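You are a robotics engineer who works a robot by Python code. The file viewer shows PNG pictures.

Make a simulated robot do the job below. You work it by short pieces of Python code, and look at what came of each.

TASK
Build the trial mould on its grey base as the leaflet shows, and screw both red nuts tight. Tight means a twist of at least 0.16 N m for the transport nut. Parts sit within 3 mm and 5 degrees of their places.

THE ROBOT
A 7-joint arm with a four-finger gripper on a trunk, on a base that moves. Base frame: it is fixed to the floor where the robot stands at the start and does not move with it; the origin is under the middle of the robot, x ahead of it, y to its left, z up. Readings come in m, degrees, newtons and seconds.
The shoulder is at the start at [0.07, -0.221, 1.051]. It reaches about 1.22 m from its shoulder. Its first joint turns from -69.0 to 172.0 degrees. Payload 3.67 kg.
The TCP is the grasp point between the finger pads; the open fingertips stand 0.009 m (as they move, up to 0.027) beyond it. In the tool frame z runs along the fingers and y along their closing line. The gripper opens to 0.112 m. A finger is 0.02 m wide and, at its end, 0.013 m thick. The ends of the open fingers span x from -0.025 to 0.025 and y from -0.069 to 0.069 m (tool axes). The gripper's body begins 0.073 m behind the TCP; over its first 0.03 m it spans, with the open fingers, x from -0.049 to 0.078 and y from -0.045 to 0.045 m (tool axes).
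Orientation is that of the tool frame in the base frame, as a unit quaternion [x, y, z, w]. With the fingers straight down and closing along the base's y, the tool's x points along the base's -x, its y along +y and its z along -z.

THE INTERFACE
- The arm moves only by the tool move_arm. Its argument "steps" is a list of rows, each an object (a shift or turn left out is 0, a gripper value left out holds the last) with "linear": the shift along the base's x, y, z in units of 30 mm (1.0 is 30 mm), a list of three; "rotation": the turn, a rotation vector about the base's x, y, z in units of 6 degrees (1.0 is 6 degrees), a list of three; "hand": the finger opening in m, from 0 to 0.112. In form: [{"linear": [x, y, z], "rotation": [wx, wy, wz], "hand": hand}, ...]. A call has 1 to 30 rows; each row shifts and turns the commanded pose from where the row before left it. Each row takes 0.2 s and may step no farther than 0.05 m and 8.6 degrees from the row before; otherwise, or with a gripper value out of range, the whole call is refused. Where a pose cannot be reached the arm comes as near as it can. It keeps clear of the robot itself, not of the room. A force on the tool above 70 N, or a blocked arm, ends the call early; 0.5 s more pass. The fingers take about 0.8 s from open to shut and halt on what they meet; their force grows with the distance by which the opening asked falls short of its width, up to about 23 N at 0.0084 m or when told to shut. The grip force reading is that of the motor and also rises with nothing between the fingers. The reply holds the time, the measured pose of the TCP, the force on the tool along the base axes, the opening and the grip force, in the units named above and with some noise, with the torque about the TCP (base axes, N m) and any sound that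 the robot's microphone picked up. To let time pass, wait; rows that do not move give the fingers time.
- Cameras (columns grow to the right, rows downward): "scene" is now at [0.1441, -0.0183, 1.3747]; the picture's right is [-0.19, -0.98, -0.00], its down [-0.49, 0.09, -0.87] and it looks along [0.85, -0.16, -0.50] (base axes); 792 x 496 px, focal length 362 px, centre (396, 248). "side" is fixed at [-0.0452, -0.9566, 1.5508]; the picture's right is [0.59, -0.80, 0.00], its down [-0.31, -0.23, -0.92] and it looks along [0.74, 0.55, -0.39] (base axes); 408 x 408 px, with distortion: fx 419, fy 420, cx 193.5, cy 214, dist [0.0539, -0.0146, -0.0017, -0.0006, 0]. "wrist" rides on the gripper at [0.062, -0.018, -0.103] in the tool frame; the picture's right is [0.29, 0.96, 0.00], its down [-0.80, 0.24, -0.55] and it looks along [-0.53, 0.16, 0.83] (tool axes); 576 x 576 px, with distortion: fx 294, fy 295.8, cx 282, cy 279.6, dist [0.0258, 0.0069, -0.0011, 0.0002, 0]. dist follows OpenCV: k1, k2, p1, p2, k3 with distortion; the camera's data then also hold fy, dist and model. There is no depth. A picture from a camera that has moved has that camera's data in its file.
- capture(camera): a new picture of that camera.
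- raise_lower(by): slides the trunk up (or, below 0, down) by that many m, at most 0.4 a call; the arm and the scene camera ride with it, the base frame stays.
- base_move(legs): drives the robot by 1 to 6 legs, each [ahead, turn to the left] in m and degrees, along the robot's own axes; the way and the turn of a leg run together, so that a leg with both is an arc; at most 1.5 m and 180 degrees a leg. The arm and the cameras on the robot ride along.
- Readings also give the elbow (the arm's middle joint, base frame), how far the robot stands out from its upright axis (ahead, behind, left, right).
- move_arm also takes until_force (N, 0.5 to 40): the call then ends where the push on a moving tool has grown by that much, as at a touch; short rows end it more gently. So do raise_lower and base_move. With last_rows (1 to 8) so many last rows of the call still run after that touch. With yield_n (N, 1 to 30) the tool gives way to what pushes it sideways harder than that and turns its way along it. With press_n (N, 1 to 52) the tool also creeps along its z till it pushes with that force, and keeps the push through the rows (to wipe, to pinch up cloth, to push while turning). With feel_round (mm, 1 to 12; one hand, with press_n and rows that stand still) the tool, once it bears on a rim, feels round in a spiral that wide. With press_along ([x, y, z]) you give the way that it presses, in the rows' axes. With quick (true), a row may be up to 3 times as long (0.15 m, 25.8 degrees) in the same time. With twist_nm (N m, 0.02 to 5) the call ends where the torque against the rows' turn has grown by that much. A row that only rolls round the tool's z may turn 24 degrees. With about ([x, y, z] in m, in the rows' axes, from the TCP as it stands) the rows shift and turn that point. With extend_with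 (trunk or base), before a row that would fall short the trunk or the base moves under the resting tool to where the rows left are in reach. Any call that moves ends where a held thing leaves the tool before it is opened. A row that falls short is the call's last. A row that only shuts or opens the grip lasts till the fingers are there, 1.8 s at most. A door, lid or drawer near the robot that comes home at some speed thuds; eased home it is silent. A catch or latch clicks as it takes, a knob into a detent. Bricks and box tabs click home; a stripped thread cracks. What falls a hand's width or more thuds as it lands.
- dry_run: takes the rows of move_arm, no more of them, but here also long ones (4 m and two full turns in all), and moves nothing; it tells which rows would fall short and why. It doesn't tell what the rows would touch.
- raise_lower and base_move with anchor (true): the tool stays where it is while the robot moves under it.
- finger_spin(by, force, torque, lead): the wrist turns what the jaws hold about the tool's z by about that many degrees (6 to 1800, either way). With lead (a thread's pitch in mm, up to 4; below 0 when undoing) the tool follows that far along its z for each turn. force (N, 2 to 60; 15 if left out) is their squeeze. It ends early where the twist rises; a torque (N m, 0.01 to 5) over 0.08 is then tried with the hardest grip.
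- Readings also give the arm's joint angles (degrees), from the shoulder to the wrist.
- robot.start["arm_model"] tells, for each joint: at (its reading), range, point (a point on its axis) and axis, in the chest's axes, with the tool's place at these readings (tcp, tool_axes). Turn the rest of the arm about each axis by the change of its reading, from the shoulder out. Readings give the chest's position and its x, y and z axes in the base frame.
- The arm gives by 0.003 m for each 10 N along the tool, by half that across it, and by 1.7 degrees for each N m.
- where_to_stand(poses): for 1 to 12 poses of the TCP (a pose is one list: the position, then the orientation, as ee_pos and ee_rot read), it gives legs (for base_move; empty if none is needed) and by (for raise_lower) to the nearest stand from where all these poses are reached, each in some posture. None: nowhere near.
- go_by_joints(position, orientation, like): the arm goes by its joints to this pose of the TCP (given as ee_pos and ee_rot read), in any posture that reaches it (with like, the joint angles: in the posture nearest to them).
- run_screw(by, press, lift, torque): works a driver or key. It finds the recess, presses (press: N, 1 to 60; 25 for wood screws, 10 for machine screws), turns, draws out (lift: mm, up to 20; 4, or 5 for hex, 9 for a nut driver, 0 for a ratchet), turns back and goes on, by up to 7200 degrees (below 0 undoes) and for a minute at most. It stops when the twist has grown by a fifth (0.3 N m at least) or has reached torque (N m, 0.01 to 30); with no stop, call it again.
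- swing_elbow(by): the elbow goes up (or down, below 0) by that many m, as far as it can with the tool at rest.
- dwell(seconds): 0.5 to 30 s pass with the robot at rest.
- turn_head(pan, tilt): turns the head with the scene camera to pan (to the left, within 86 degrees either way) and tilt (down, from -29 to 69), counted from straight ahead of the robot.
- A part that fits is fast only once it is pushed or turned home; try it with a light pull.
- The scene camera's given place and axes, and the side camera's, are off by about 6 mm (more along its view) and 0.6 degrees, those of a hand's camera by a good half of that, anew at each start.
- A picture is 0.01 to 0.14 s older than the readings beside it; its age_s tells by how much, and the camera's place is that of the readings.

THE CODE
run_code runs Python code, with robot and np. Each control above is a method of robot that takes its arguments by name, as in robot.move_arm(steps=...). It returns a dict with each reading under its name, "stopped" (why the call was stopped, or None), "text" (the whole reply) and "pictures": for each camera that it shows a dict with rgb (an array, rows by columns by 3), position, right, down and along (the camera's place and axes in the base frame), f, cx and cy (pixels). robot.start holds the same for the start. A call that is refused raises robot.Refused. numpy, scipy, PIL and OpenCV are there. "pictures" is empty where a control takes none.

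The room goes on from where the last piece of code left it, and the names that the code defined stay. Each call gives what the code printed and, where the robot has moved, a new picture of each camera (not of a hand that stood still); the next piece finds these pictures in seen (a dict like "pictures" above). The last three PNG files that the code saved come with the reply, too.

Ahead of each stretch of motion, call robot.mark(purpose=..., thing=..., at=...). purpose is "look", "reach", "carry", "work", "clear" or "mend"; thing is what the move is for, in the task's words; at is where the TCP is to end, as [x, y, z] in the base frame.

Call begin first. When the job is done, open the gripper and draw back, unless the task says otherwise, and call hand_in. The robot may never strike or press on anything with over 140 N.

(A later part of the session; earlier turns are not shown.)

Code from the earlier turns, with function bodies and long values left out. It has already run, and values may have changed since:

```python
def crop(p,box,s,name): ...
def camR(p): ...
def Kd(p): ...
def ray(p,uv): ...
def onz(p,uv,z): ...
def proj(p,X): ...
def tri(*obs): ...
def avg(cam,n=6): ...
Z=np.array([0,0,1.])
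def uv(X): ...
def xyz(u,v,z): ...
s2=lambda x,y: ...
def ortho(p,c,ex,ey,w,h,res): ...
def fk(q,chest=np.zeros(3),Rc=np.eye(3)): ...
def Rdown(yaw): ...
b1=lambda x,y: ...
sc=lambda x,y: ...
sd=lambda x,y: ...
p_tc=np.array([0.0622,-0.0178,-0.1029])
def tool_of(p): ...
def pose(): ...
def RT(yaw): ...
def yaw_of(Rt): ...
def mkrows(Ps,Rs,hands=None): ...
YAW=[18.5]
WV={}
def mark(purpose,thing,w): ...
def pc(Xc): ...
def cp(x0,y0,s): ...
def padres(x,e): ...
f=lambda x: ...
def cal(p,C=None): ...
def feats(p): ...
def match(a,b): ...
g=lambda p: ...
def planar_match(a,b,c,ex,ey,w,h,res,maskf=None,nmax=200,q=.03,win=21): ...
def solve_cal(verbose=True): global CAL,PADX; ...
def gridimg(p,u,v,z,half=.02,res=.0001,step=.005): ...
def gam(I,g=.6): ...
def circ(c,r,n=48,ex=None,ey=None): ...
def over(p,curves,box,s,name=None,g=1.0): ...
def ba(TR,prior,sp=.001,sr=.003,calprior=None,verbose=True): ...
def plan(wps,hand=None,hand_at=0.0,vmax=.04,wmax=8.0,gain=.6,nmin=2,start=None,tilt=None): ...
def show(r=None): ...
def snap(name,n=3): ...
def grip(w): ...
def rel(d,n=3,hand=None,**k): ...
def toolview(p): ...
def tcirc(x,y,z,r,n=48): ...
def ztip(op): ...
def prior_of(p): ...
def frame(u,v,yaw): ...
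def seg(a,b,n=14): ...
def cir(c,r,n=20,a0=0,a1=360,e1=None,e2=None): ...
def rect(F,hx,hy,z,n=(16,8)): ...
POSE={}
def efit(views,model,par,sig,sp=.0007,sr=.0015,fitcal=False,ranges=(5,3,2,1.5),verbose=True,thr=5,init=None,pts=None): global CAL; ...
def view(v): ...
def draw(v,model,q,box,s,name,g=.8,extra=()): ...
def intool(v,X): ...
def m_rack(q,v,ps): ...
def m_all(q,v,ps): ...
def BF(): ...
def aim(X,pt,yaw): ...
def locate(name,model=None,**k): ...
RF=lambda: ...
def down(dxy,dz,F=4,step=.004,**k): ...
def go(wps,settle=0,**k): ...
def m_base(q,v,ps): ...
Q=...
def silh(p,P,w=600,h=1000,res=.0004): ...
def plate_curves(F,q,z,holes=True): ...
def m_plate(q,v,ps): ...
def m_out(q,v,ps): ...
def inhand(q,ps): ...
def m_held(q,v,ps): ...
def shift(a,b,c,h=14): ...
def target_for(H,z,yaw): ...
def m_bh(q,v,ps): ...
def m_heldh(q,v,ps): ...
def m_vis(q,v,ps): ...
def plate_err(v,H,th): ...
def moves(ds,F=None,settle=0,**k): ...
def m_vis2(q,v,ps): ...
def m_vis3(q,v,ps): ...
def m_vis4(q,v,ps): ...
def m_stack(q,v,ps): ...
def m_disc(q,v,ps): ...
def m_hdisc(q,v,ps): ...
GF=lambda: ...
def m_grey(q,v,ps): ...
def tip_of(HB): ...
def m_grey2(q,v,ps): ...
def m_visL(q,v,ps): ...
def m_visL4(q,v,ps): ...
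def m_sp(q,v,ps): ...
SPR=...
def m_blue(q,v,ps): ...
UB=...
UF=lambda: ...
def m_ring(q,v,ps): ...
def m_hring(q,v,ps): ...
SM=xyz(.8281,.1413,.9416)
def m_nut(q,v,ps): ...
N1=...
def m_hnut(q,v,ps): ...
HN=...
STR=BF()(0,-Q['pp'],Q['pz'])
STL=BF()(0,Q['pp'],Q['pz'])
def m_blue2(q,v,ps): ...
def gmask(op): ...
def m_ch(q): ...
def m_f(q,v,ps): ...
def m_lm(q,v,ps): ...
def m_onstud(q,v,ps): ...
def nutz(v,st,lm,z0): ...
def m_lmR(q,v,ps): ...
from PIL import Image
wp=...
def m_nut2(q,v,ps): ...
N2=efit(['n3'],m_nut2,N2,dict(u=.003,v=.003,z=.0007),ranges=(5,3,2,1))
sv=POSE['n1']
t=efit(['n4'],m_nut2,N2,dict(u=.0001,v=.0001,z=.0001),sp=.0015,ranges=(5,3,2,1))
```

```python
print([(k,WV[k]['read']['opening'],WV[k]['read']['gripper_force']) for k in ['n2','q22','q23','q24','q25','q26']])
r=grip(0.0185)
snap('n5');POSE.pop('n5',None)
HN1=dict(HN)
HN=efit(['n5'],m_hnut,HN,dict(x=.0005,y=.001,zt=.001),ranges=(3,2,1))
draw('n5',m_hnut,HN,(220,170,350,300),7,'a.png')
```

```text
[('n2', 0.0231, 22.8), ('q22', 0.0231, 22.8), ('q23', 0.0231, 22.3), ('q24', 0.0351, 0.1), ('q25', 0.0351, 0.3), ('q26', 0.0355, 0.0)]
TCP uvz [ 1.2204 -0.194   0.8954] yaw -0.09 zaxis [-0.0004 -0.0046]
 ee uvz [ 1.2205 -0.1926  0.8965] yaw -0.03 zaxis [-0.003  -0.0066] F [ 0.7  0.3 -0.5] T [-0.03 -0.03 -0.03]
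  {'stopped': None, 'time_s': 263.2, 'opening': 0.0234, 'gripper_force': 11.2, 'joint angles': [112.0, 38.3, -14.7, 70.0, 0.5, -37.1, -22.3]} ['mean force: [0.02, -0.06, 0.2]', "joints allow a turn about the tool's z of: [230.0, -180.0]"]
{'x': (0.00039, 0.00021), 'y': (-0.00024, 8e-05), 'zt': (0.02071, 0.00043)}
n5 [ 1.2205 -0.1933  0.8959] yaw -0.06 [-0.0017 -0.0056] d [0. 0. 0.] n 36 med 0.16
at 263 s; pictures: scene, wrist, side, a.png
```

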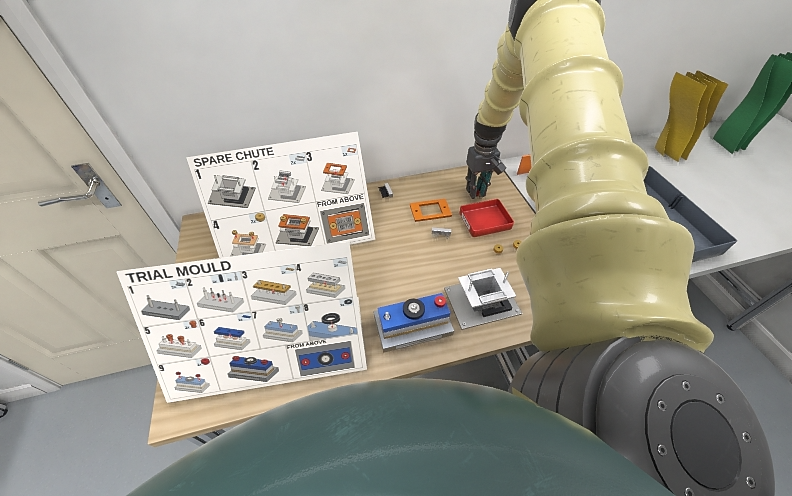

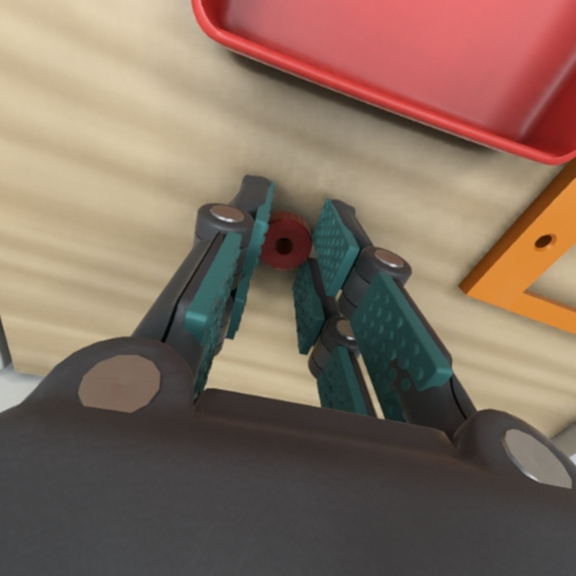

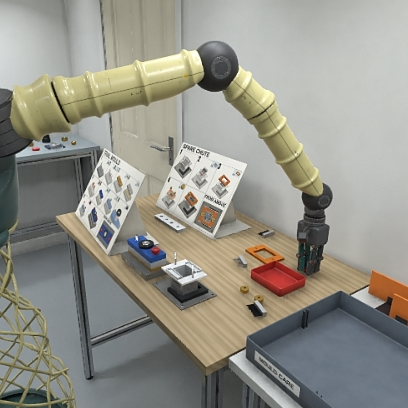

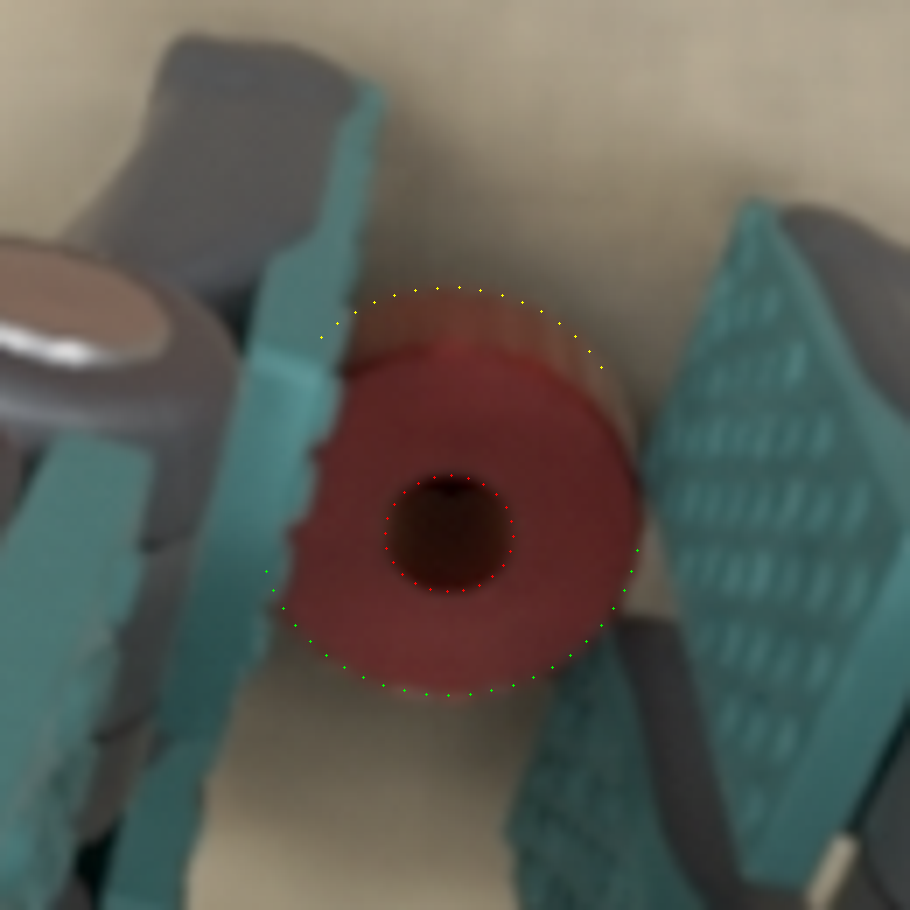

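```python
print([l for l in WV['q26']['read']['text'].split('\n') if 'allow' in l],[l for l in WV['q22']['read']['text'].split('\n') if 'allow' in l],yaw_of(POSE['q22'][1]))
Y0=150
tg=aim(STL+Z*.007,tip_of(HN),Y0);print(tg)
p0=uv(POSE['n5'][0])
wp=[(p0[0],p0[1],0.94,0),(1.17,-0.15,1.0,22),(0.93,0.07,1.035,115),(tg[0]+.004,tg[1]-.008,1.015,Y0),tg]
rows,Qp=plan(wp,start=POSE['n5'],hand=.014,wmax=8.4)
zz=np.linspace(.861,1.125,100);E=np.c_[.757+.55*(zz-.861),.271-.015*(zz-.861)/.264,zz]
def clr(q):
    Et=np.array([RT(q[3]).T@(xyz(*e)-xyz(*q[:3])) for e in E])
    def db(lo,hi): return np.linalg.norm(np.maximum(0,np.maximum(np.array(lo)-Et,Et-np.array(hi))),axis=1).min()
    return db((-.049,-.045,-.25),(.04,.045,-.073)),db((.03,-.045,-.14),(.085,.01,-.09)),db((-.025,-.05,-.073),(.025,.05,.027))
for q in Qp: print(np.round(q,3),np.round(clr(q),3))
for y in range(170,-111,-20): print(y,np.round(clr((.8285,.2031,.9695,y)),4))
```

```text
[] ["joints allow a turn about the tool's z of: [310.0, -150.0]"] 44.90636532244521
(np.float64(0.8280113167180719), np.float64(0.20312636818632732), np.float64(0.9894571906546492), 150)
[ 1.22  -0.193  0.896 -0.058] [0.491 0.505 0.519]
[ 1.22  -0.193  0.911 -0.052] [0.491 0.503 0.515]
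[ 1.22  -0.193  0.942  0.029] [0.491 0.499 0.507]
[ 1.205 -0.181  0.974  6.685] [0.473 0.488 0.482]
[ 1.186 -0.164  0.991 15.043] [0.452 0.476 0.456]
[ 1.167 -0.147  1.001 23.399] [0.432 0.465 0.432]
[ 1.146 -0.129  1.007 31.756] [0.411 0.447 0.409]
[ 1.126 -0.112  1.013 40.113] [0.381 0.426 0.38 ]
[ 1.105 -0.094  1.018 48.47 ] [0.348 0.406 0.351]
[ 1.084 -0.076  1.022 56.826] [0.316 0.385 0.324]
[ 1.062 -0.057  1.025 65.183] [0.286 0.364 0.298]
[ 1.04  -0.038  1.028 73.54 ] [0.258 0.342 0.275]
[ 1.018 -0.018  1.031 81.897] [0.233 0.319 0.253]
[ 0.996  0.003  1.033 90.254] [0.21  0.296 0.234]
[ 0.974  0.024  1.034 98.61 ] [0.191 0.271 0.216]
[  0.952   0.047   1.035 106.967] [0.165 0.244 0.19 ]
[  0.929   0.071   1.035 115.323] [0.13  0.209 0.155]
[  0.907   0.096   1.034 123.68 ] [0.096 0.171 0.118]
[  0.886   0.122   1.032 132.037] [0.069 0.132 0.084]
[  0.864   0.149   1.029 140.395] [0.052 0.092 0.054]
[  0.841   0.181   1.022 148.171] [0.043 0.054 0.025]
[  0.83    0.2     1.004 150.   ] [0.029 0.035 0.008]
[  0.828   0.203   0.989 150.   ] [0.023 0.031 0.004]
170 [0.0166 0.0175 0.0086]
150 [0.0186 0.0314 0.0044]
130 [0.0128 0.0488 0.0069]
110 [0.0012 0.0675 0.0189]
90 [0.0068 0.0854 0.0325]
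70 [0.0147 0.0952 0.0251]
50 [0.0128 0.0937 0.0115]
30 [0.0042 0.0882 0.005 ]
10 [0.0035 0.0808 0.0053]
-10 [0.0166 0.0718 0.0086]
-30 [0.0186 0.0618 0.0044]
-50 [0.0128 0.0517 0.0069]
-70 [0.0046 0.0401 0.0189]
-90 [0.0158 0.0242 0.0325]
-110 [0.0236 0.0055 0.0251]
at 263 s; pictures: none, as the robot has not moved
```

```python
mark('carry','second red nut',(tg[0],tg[1],0.9735))
r=go(wp,start=POSE['n5'],hand=.014,wmax=8.4,settle=2)
snap('q27');POSE.pop('q27',None)
def m_lmL(q,v,ps):
    F=frame(UB['u'],UB['v'],UB['yaw'])
    return rect(F,UB['w'],UB['l'],UB['z'],(24,10))+[cir(SM,SPR['ri'],20)]
draw('q27',lambda q,v,ps:m_lmL(q,v,ps)+[cir(STL,Q['sr'],16),cir(STR,Q['sr'],16)]+m_hnut(HN,v,ps),Q,(0,0,576,440),2,'a.png')
```

```text
TCP uvz [0.8263 0.2052 0.9894] yaw 150.13 zaxis [0.0013 0.002 ]
 ee uvz [0.8272 0.2035 0.9897] yaw 150.09 zaxis [0.0022 0.0018] F [-0.2 -0.1  0.1] T [ 0.01 -0.01 -0.01]
  {'stopped': None, 'time_s': 268.4, 'opening': 0.0234, 'gripper_force': 21.8, 'joint angles': [132.6, -4.3, -8.2, 140.3, -50.3, 11.7, -84.0]} ['mean force: [-0.08, -0.44, 0.02]', "joints allow a turn about the tool's z of: [360.0, -50.0]"]
at 268 s; pictures: scene, wrist, side, a.png
```

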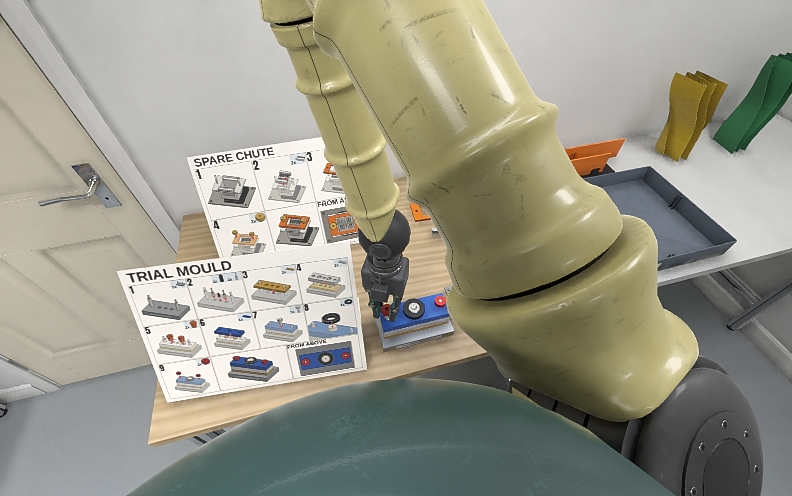

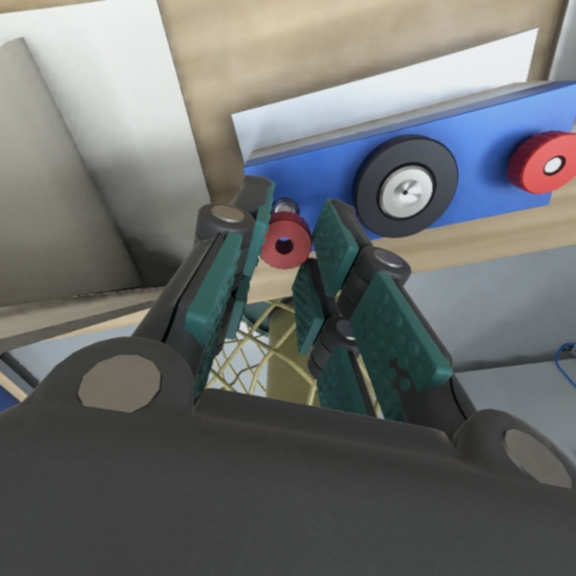

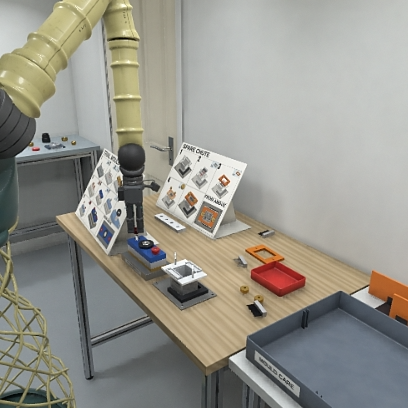

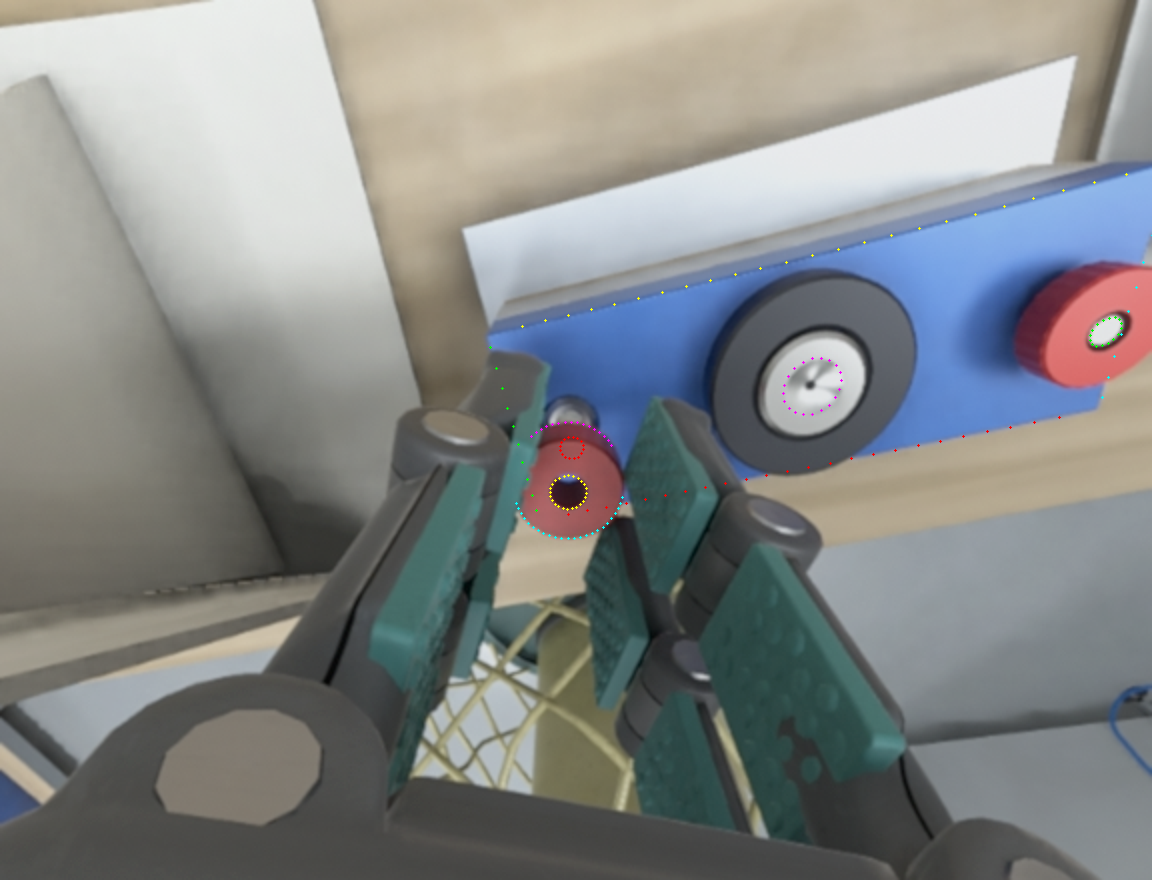

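```python
def m_lmL(q,v,ps):
    F=frame(UB['u'],UB['v'],UB['yaw']);B=BF();w,l,z=UB['w'],UB['l'],UB['z']
    cam=uv(ps[0]+ps[1]@p_tc);s=1 if cam[0]>Q['bu'] else -1
    out=[seg(F(k*w,-l,z),F(k*w,l,z),24) for k in(-1,1)]+[cir(SM,SPR['ri'],20),cir(STR,Q['sr'],16)]
    if abs(cam[0]-Q['bu'])>.02: out+=[seg(B(s*Q['bw'],-Q['bl'],Q['bz']),B(s*Q['bw'],Q['bl'],Q['bz']),24),seg(B(s*Q['bw'],Q['bl'],Q['bz']),B(s*.015,Q['bl'],Q['bz']),12)]
    return out
t=efit(['q27'],lambda q,v,ps:m_lmL(q,v,ps)+m_hnut(q,v,ps),HN,dict(x=.0004,y=.001,zt=.001),sp=.001,ranges=(4,3,2,1,1))
HN=t
P,Rt=POSE['q27'];tip=P+Rt@tip_of(HN);print('tip - stud',uv(tip-STL))
# own fit of the hole round the left stud
h=efit(['q27'],lambda q,v,ps:m_lmL(q,v,ps)+[cir(xyz(q['u'],q['v'],UB['z']),q['r'],20,-90,65,e1=Rt[:,0]*[1,1,0],e2=Rt[:,1]*[1,1,0])],dict(u=.8285,v=.2031,r=.0073),dict(u=.0007,v=.0007,r=.0005),sp=.001,ranges=(3,2,1))
draw('q27',lambda q,v,ps:m_lmL(q,v,ps)+[cir(STL,Q['sr'],16),cir(STL*[1,1,0]+Z*UB['z'],h['r'],24)]+m_hnut(HN,v,ps),Q,(200,90,480,290),5,'a.png')
p=avg('scene',4);Image.fromarray(np.clip(p['rgb'],0,255).astype(np.uint8)).crop((320,200,470,360)).resize((1050,1120),Image.BICUBIC).save('b.png')
```

```text
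{'x': (0.00036, 0.00015), 'y': (-0.00017, 7e-05), 'zt': (0.02087, 0.00031)}
q27 [0.8272 0.2046 0.9893] yaw 150.10 [-0.0044 -0.0003] d [ 0.0005  0.0003 -0.0003] n 137 med 0.23
tip - stud [-0.001   0.0015  0.0066]
{'u': (0.82899, 0.0004), 'v': (0.20192, 0.00017), 'r': (0.00693, 0.00023)}
q27 [0.8272 0.2046 0.9893] yaw 150.10 [-0.0045 -0.0004] d [ 0.0005  0.0003 -0.0002] n 101 med 0.28
at 268 s; pictures: a.png, b.png
```

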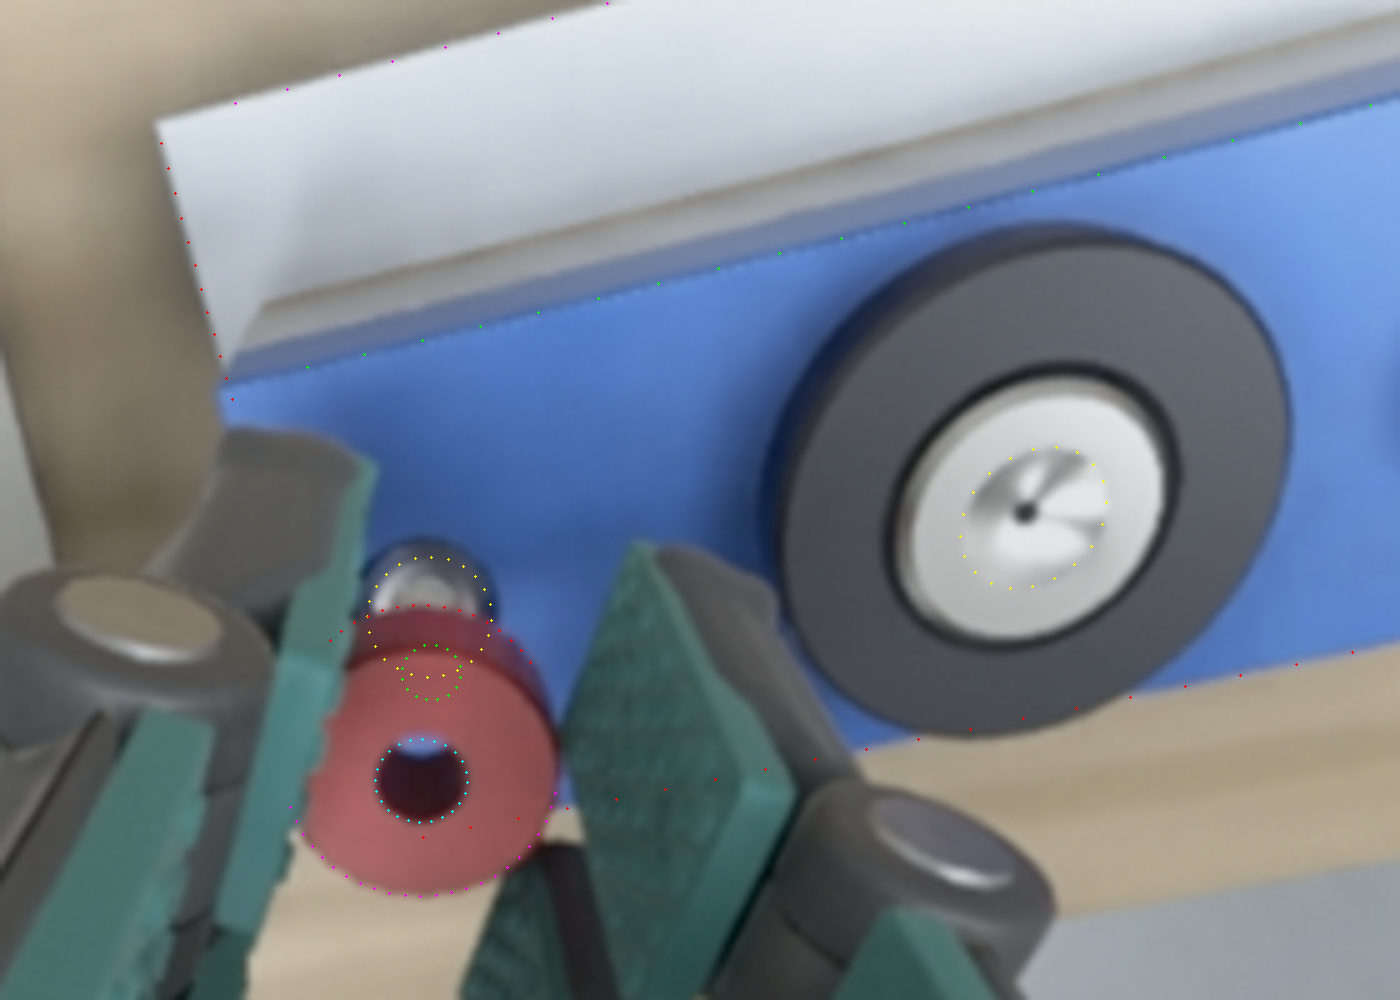

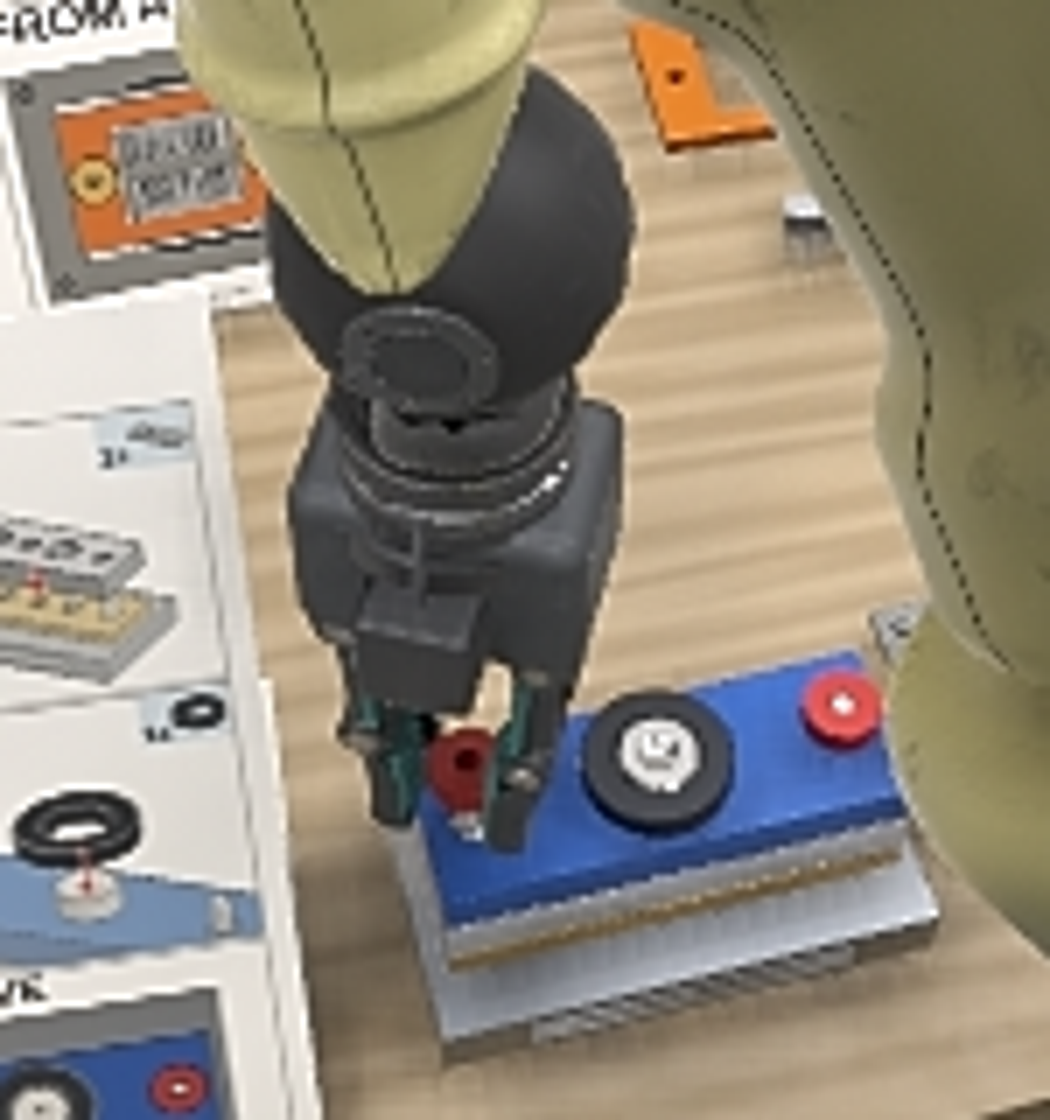

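```python
ims=[]
for v in ['q14','q15','q16','q17','q18','q19','q20','q21','q22','q23','q24','q25']:
    vw=view(v);a=pc((STL[None]-vw['position'])@np.c_[vw['right'],vw['down'],vw['along']])[0]
    P,Rt=POSE.get(v) or prior_of(WV[v])
    print(v,uv(P),round(yaw_of(Rt)),a.round())
    x,y=a.astype(int)
    im=Image.fromarray(np.clip(WV[v]['rgb'],0,255).astype(np.uint8)).crop((x-35,y-40,x+35,y+30)).resize((350,350),Image.BICUBIC);ims.append(np.array(im))
Image.fromarray(np.vstack([np.hstack(ims[i:i+4]) for i in(0,4,8)])).save('a.png')
```

```text
q14 [0.8277 0.1407 0.9681] -91 [337.  88.]
q15 [0.8282 0.1421 0.9445] -91 [346.  94.]
q16 [0.8283 0.1426 0.9443] -91 [345.  96.]
q17 [0.827  0.142  1.0069] -1 [380. 244.]
q18 [0.8267 0.1417 0.9766] -1 [397. 271.]
q19 [0.8273 0.1413 0.9611] -1 [409. 287.]
q20 [0.828  0.1424 0.9788] 0 [395. 267.]
q21 [0.8284 0.1433 0.962 ] 0 [405. 284.]
q22 [0.826  0.0797 0.9905] 45 [361. 368.]
q23 [0.827  0.0799 0.973 ] 45 [369. 389.]
q24 [0.8259 0.0789 0.9728] -135 [  47. -182.]
q25 [0.8265 0.0791 0.9702] -136 [  27. -187.]
at 268 s; pictures: a.png
```

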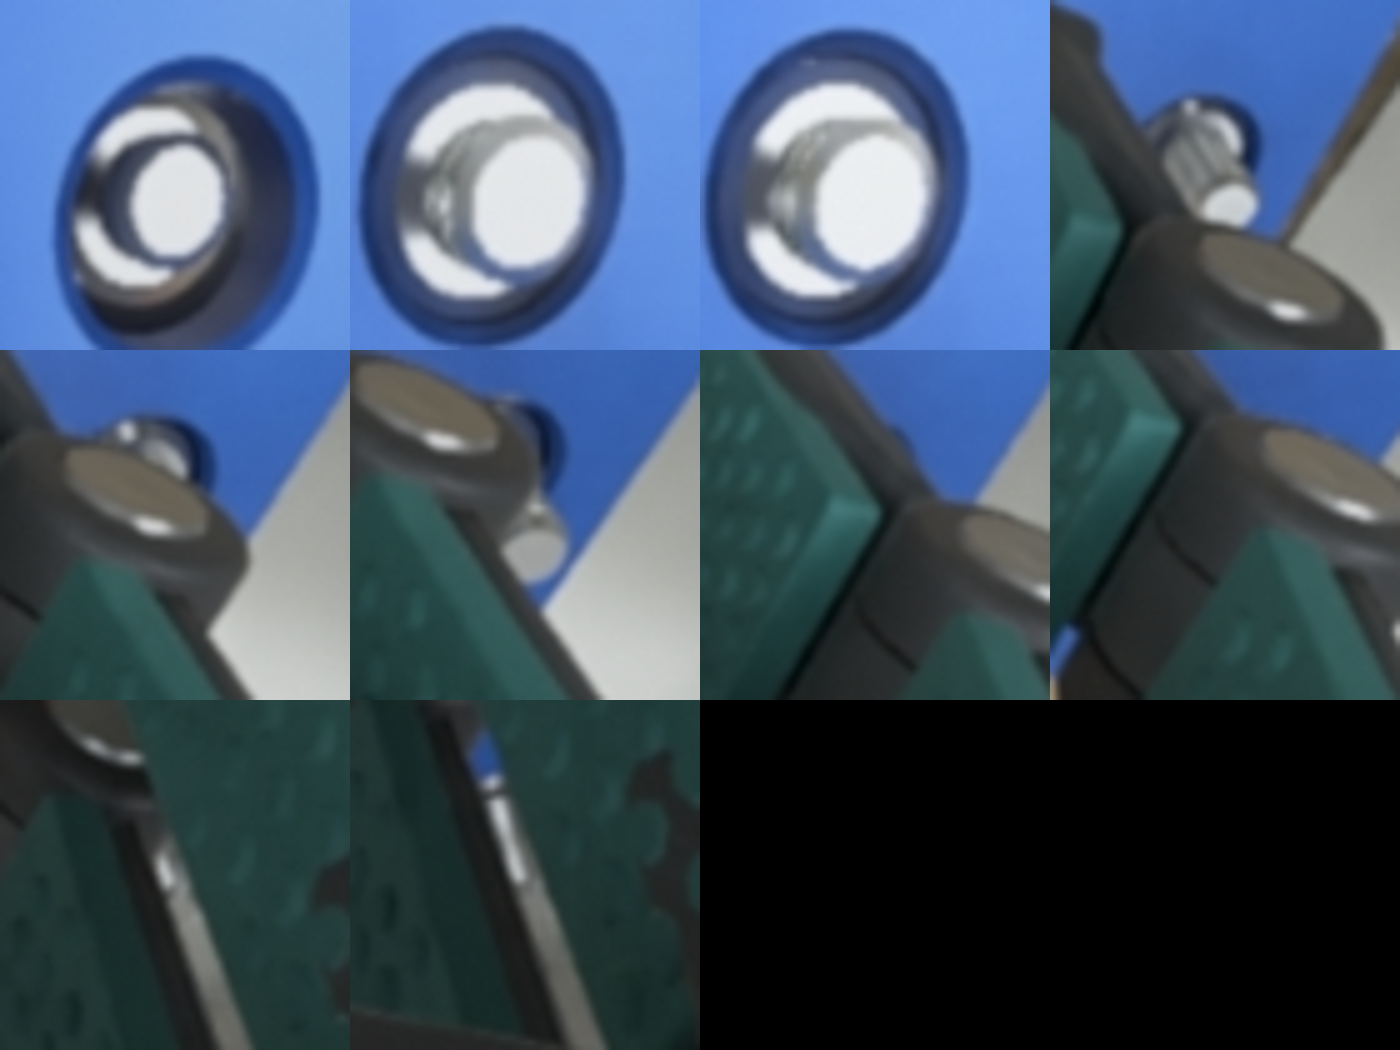

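```python
sv=dict(POSE)
def m_hl(q,v,ps):
    P,Rt=ps;k=dict(e1=Rt[:,0]*[1,1,0],e2=Rt[:,1]*[1,1,0]);c=xyz(q['u'],q['v'],UB['z'])
    if v=='q16': return [cir(c,q['r'],40),cir(STL,Q['sr'],24)]
    if v=='q17': return m_blue2(q,v,ps)+[cir(c,q['r'],14,0,130,**k)]
HL=efit(['q16','q17'],m_hl,dict(u=.829,v=.2031,r=.008),dict(u=.001,v=.001,r=.0007),sp=.0007,ranges=(4,3,2,1))
draw('q16',m_hl,HL,(295,45,395,145),8,'b.png')
POSE.update({k:sv[k] for k in('q16','q17')})
def m_27(q,v,ps):
    P,Rt=ps;k=dict(e1=Rt[:,0]*[1,1,0],e2=Rt[:,1]*[1,1,0]);c=xyz(q['u'],q['v'],UB['z'])
    return m_lmL(q,v,ps)+[cir(c,q['r'],24,-75,60,**k)]
h=efit(['q27'],m_27,HL,dict(u=.001,v=.001),sp=.001,ranges=(2,1.5,1))
draw('q27',lambda q,v,ps:m_27(q,v,ps)+[cir(STL*[1,1,0]+Z*.929,.0063,20),cir(STL*[1,1,0]+Z*.929,.004,20)],h,(240,170,340,270),10,'a.png')
```

```text
{'u': (0.82885, 4e-05), 'v': (0.20311, 4e-05), 'r': (0.00839, 4e-05)}
q16 [0.829  0.1428 0.9434] yaw -90.84 [-0.0007  0.0009] d [ 0.0007  0.0002 -0.0009] n 64 med 0.08
q17 [0.827  0.1421 1.0069] yaw -0.52 [-0.0002 -0.0022] d [-0.0005  0.0006  0.0001] n 98 med 0.10
Traceback (most recent call last):
  File "code89", line 8, in <module>
    POSE.update({k:sv[k] for k in('q16','q17')})
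                   ~~^^^
KeyError: 'q16'
at 268 s; pictures: b.png
```

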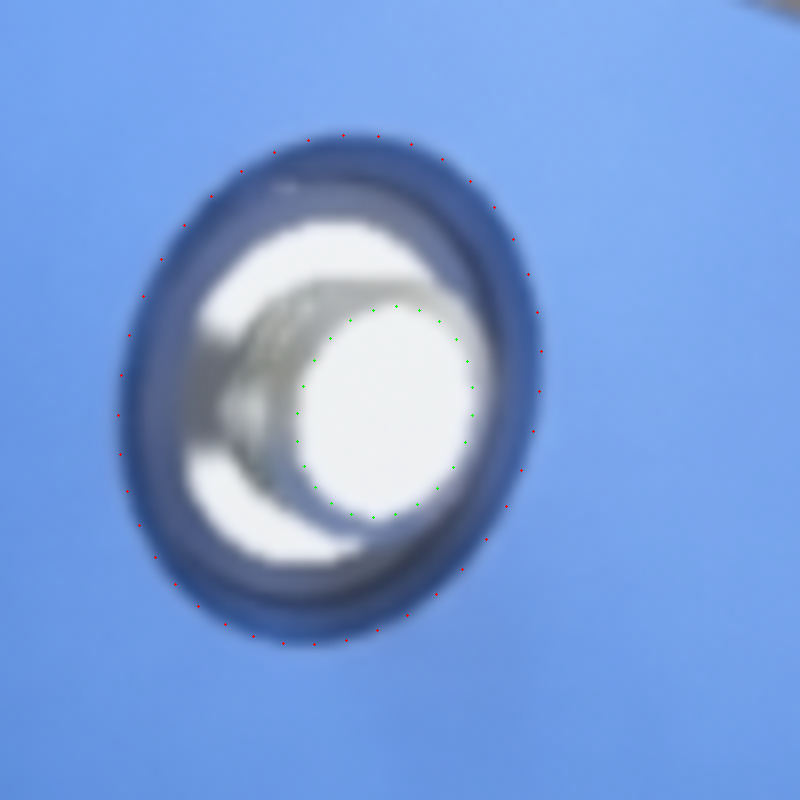

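```python
def m_27(q,v,ps):
    P,Rt=ps;k=dict(e1=Rt[:,0]*[1,1,0],e2=Rt[:,1]*[1,1,0]);c=xyz(q['u'],q['v'],UB['z'])
    return m_lmL(q,v,ps)+[cir(c,q['r'],24,-75,60,**k)]
h=efit(['q27'],m_27,HL,dict(u=.001,v=.001),sp=.001,ranges=(2,1.5,1))
draw('q27',lambda q,v,ps:m_27(q,v,ps)+[cir(STL*[1,1,0]+Z*.929,.0063,20),cir(STL*[1,1,0]+Z*.929,.004,20)],h,(240,170,340,270),10,'a.png')
P,Rt=POSE['q27'];tip=P+Rt@tip_of(HN);print('tip - stud',uv(tip-STL), 'via hole',uv(tip)[:2]-[h['u']-(HL['u']-uv(STL)[0]),h['v']-(HL['v']-uv(STL)[1])])
```

```text
{'u': (0.82932, 0.0001), 'v': (0.20353, 0.0001)}
q27 [0.8271 0.2046 0.9893] yaw 150.13 [-0.0036 -0.    ] d [ 0.0003  0.0002 -0.0002] n 111 med 0.19
tip - stud [-0.0012  0.0014  0.0067] via hole [-0.0016  0.001 ]
at 268 s; pictures: a.png
```

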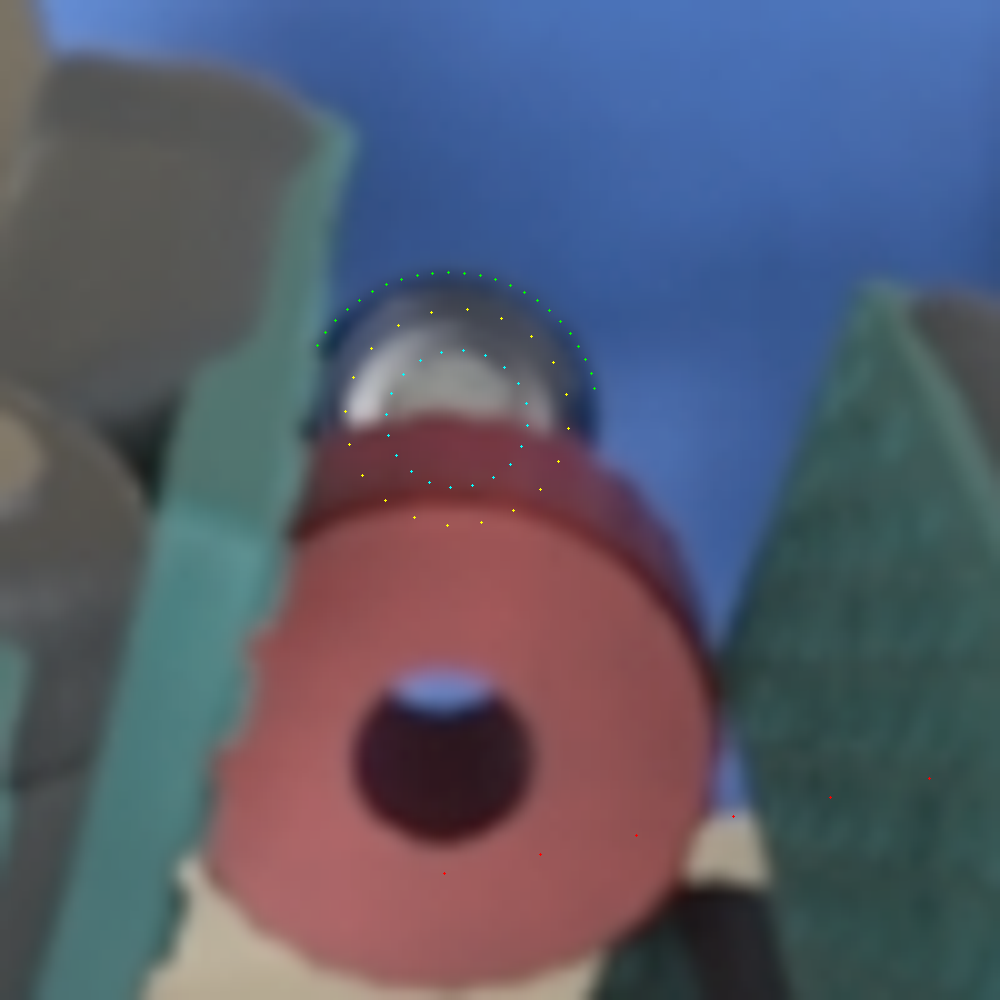

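```python
r=down((.0012,-.0011),.018,F=4,step=.0022)
snap('q28');POSE.pop('q28',None)
t=efit(['q28'],lambda q,v,ps:m_lmL(q,v,ps)+m_hnut(q,v,ps),HN,dict(x=.0004,y=.001,zt=.001),sp=.001,ranges=(4,3,2,1,1))
P,Rt=POSE['q28'];print('tip - stud',uv(P+Rt@tip_of(t)-STL),'top',uv(P+Rt@[t['x'],t['y'],t['zt']]))
print(WV['q23']['read']['text'])
draw('q28',lambda q,v,ps:m_lmL(q,v,ps)+m_hnut(q,v,ps),t,(200,90,480,290),5,'a.png')
```

```text
TCP uvz [0.8273 0.2045 0.9742] yaw 150.05 zaxis [0.0042 0.0027]
 ee uvz [0.8286 0.2023 0.9737] yaw 150.09 zaxis [0.0044 0.0036] F [ 0.6 -0.6 -0.4] T [ 0.04 -0.01  0.03]
  {'stopped': "stopped in row 9: the force on the tool changed by as much as was asked; the commanded pose now lies on the row's line, as far along as the tool got", 'time_s': 270.9, 'opening': 0.0234, 'gripper_force': 21.4, 'joint angles': [130.0, -5.6, -9.0, 139.4, -49.5, 13.9, -84.2]} ["joints allow a turn about the tool's z of: [360.0, -50.0]"]
{'x': (0.00079, 0.00013), 'y': (-0.00029, 7e-05), 'zt': (0.02049, 0.00028)}
q28 [0.8285 0.2033 0.9725] yaw 150.08 [-0.001   0.0047] d [ 0.0005 -0.0001 -0.0015] n 117 med 0.16
tip - stud [ 0.0008  0.0002 -0.0098] top [0.8293 0.2033 0.952 ]
time_s: 181.9
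ee_pos: [0.8099, -0.1873, 0.9731]
ee_rot: [-0.228, 0.974, -0.002, 0.0]
ft_force: [-3.3, -2.5, -2.1]
wrist_torque: [-0.09, 0.03, 0.01]
opening: 0.0231
gripper_force: 22.3
joint angles: [130.2, 8.5, -20.9, 140.4, -46.5, 14.5, -0.6]
elbow: [0.8829, -0.1178, 1.6684]
joints allow a turn about the tool's z of: [310.0, -140.0]
trunk travel left (down, up): [-0.81, 0.03]
robot x, y, heading: [0.3941, 0.1943, 0.1]
stands out: [0.573, 0.28, 0.3, 0.446]
chest position: [0.3978, 0.1886, 1.3603]
chest axes: [[1.0, 0.0037, -0.0001], [-0.0037, 1.0, 0.0006], [0.0001, -0.0006, 1.0]]
head pan, tilt: [-35.0, 50.0]
stopped in row 8: the force on the tool changed by as much as was asked; the commanded pose now lies on the row's line, as far along as the tool got
at 271 s; pictures: scene, wrist, side, a.png
```

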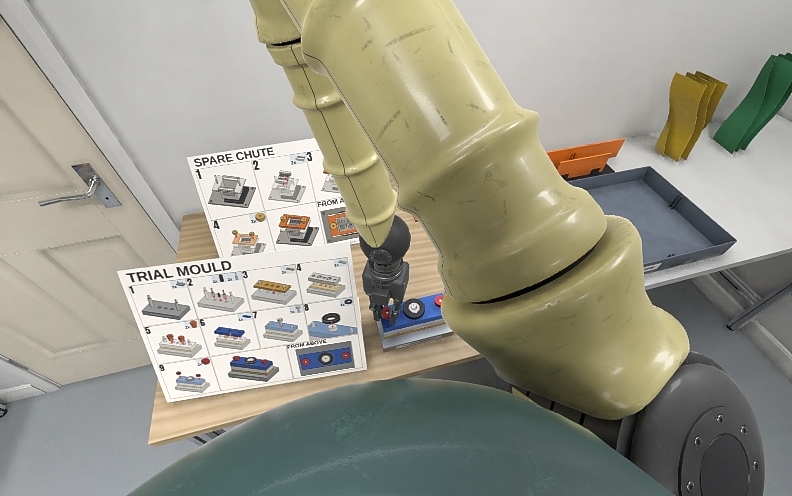

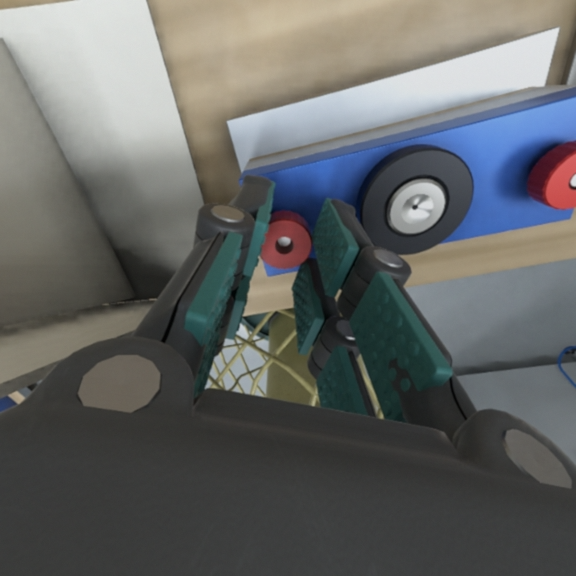

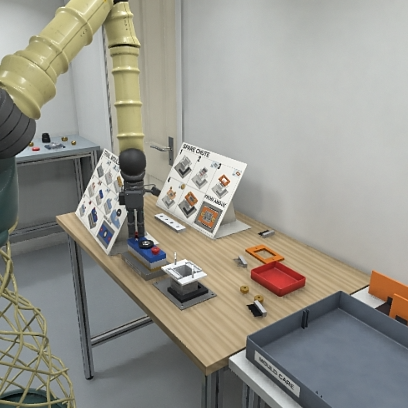

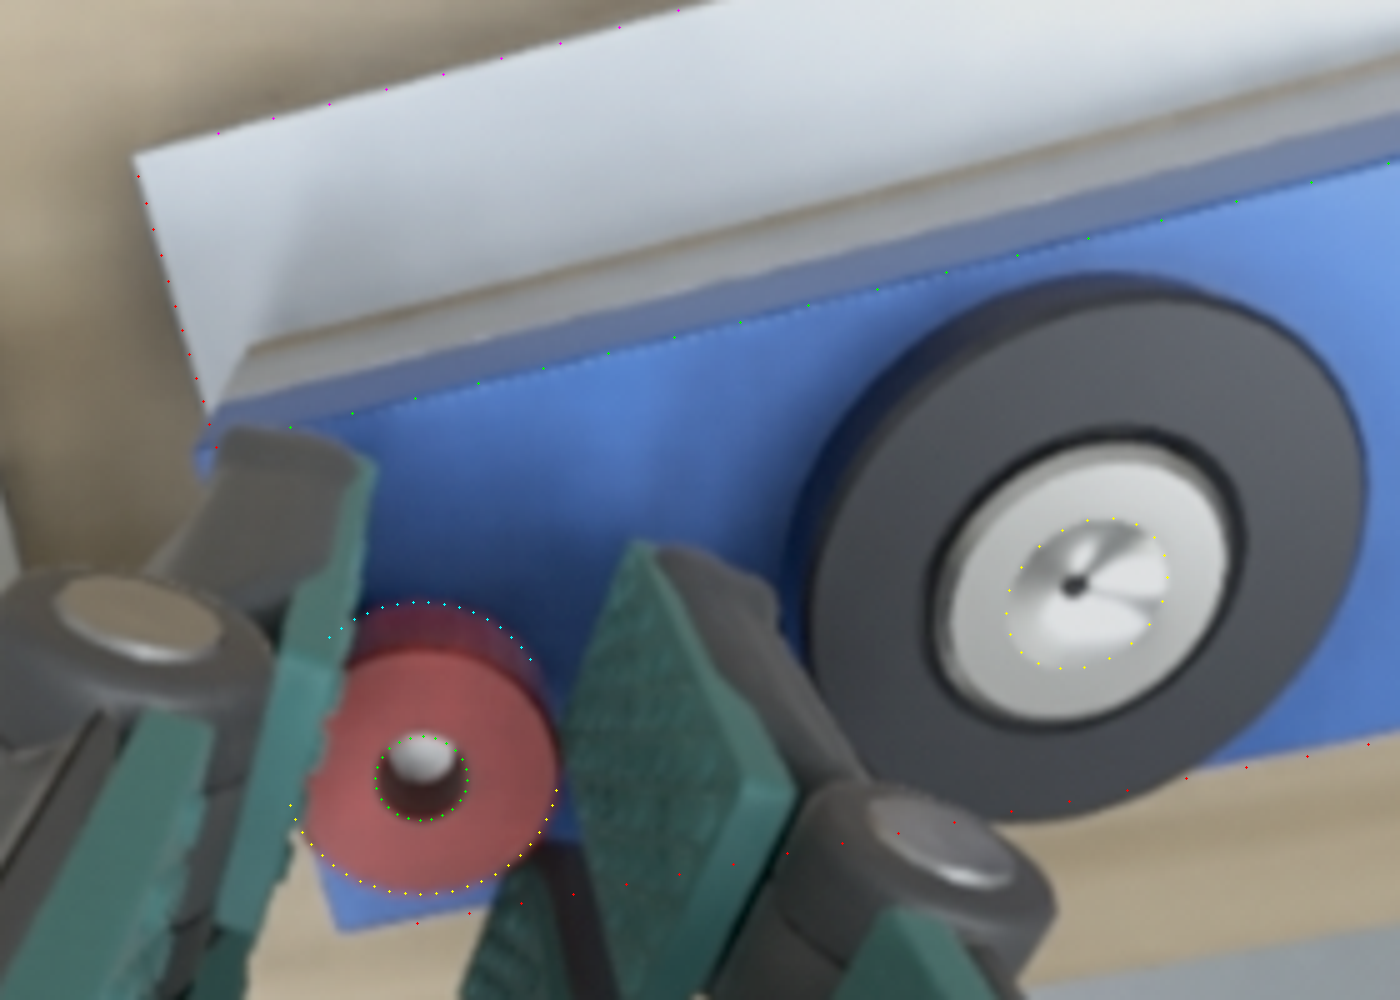

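```python
def roll(degs,dz=0,dxy=(0,0),hand=None):
    degs=np.array(degs,float);w=abs(degs)/abs(degs).sum()
    rows=[{'linear':[float(x) for x in xyz(dxy[0]*k,dxy[1]*k,dz*k)/.03],'rotation':[0,0,float(d)/6]} for d,k in zip(degs,w)]
    if hand is not None: rows[0]['hand']=hand
    return rows
SC0=avg('scene',4)
mark('work','second red nut',(.8285,.2031,0.9705))
rows=roll([-6,-12]+[-17]*12+[-12,-6],dz=-.0013)
try:
    r=robot.move_arm(steps=rows,twist_nm=.14);show(r);YAW[0]=yaw_of(pose()[1])
    snap('q29');POSE.pop('q29',None)
    draw('q29',lambda q,v,ps:m_lmL(q,v,ps)+m_hnut(q,v,ps),HN,(0,0,576,440),2,'a.png')
except robot.Refused as e: print('refused',e)
```

```text
TCP uvz [0.8275 0.2032 0.9733] yaw -90.13 zaxis [ 0.0008 -0.0071]
 ee uvz [0.8287 0.2034 0.9732] yaw -90.05 zaxis [-0.0023 -0.0032] F [ 3.1 -1.4  0.8] T [ 0.01 -0.02  0.03]
  {'stopped': None, 'time_s': 274.6, 'opening': 0.0234, 'gripper_force': 21.7, 'joint angles': [130.9, 21.7, 4.4, 139.2, 62.7, 20.0, 33.8]} ["joints allow a turn about the tool's z of: [160.0, -290.0]"]
at 275 s; pictures: scene, wrist, side, a.png
```

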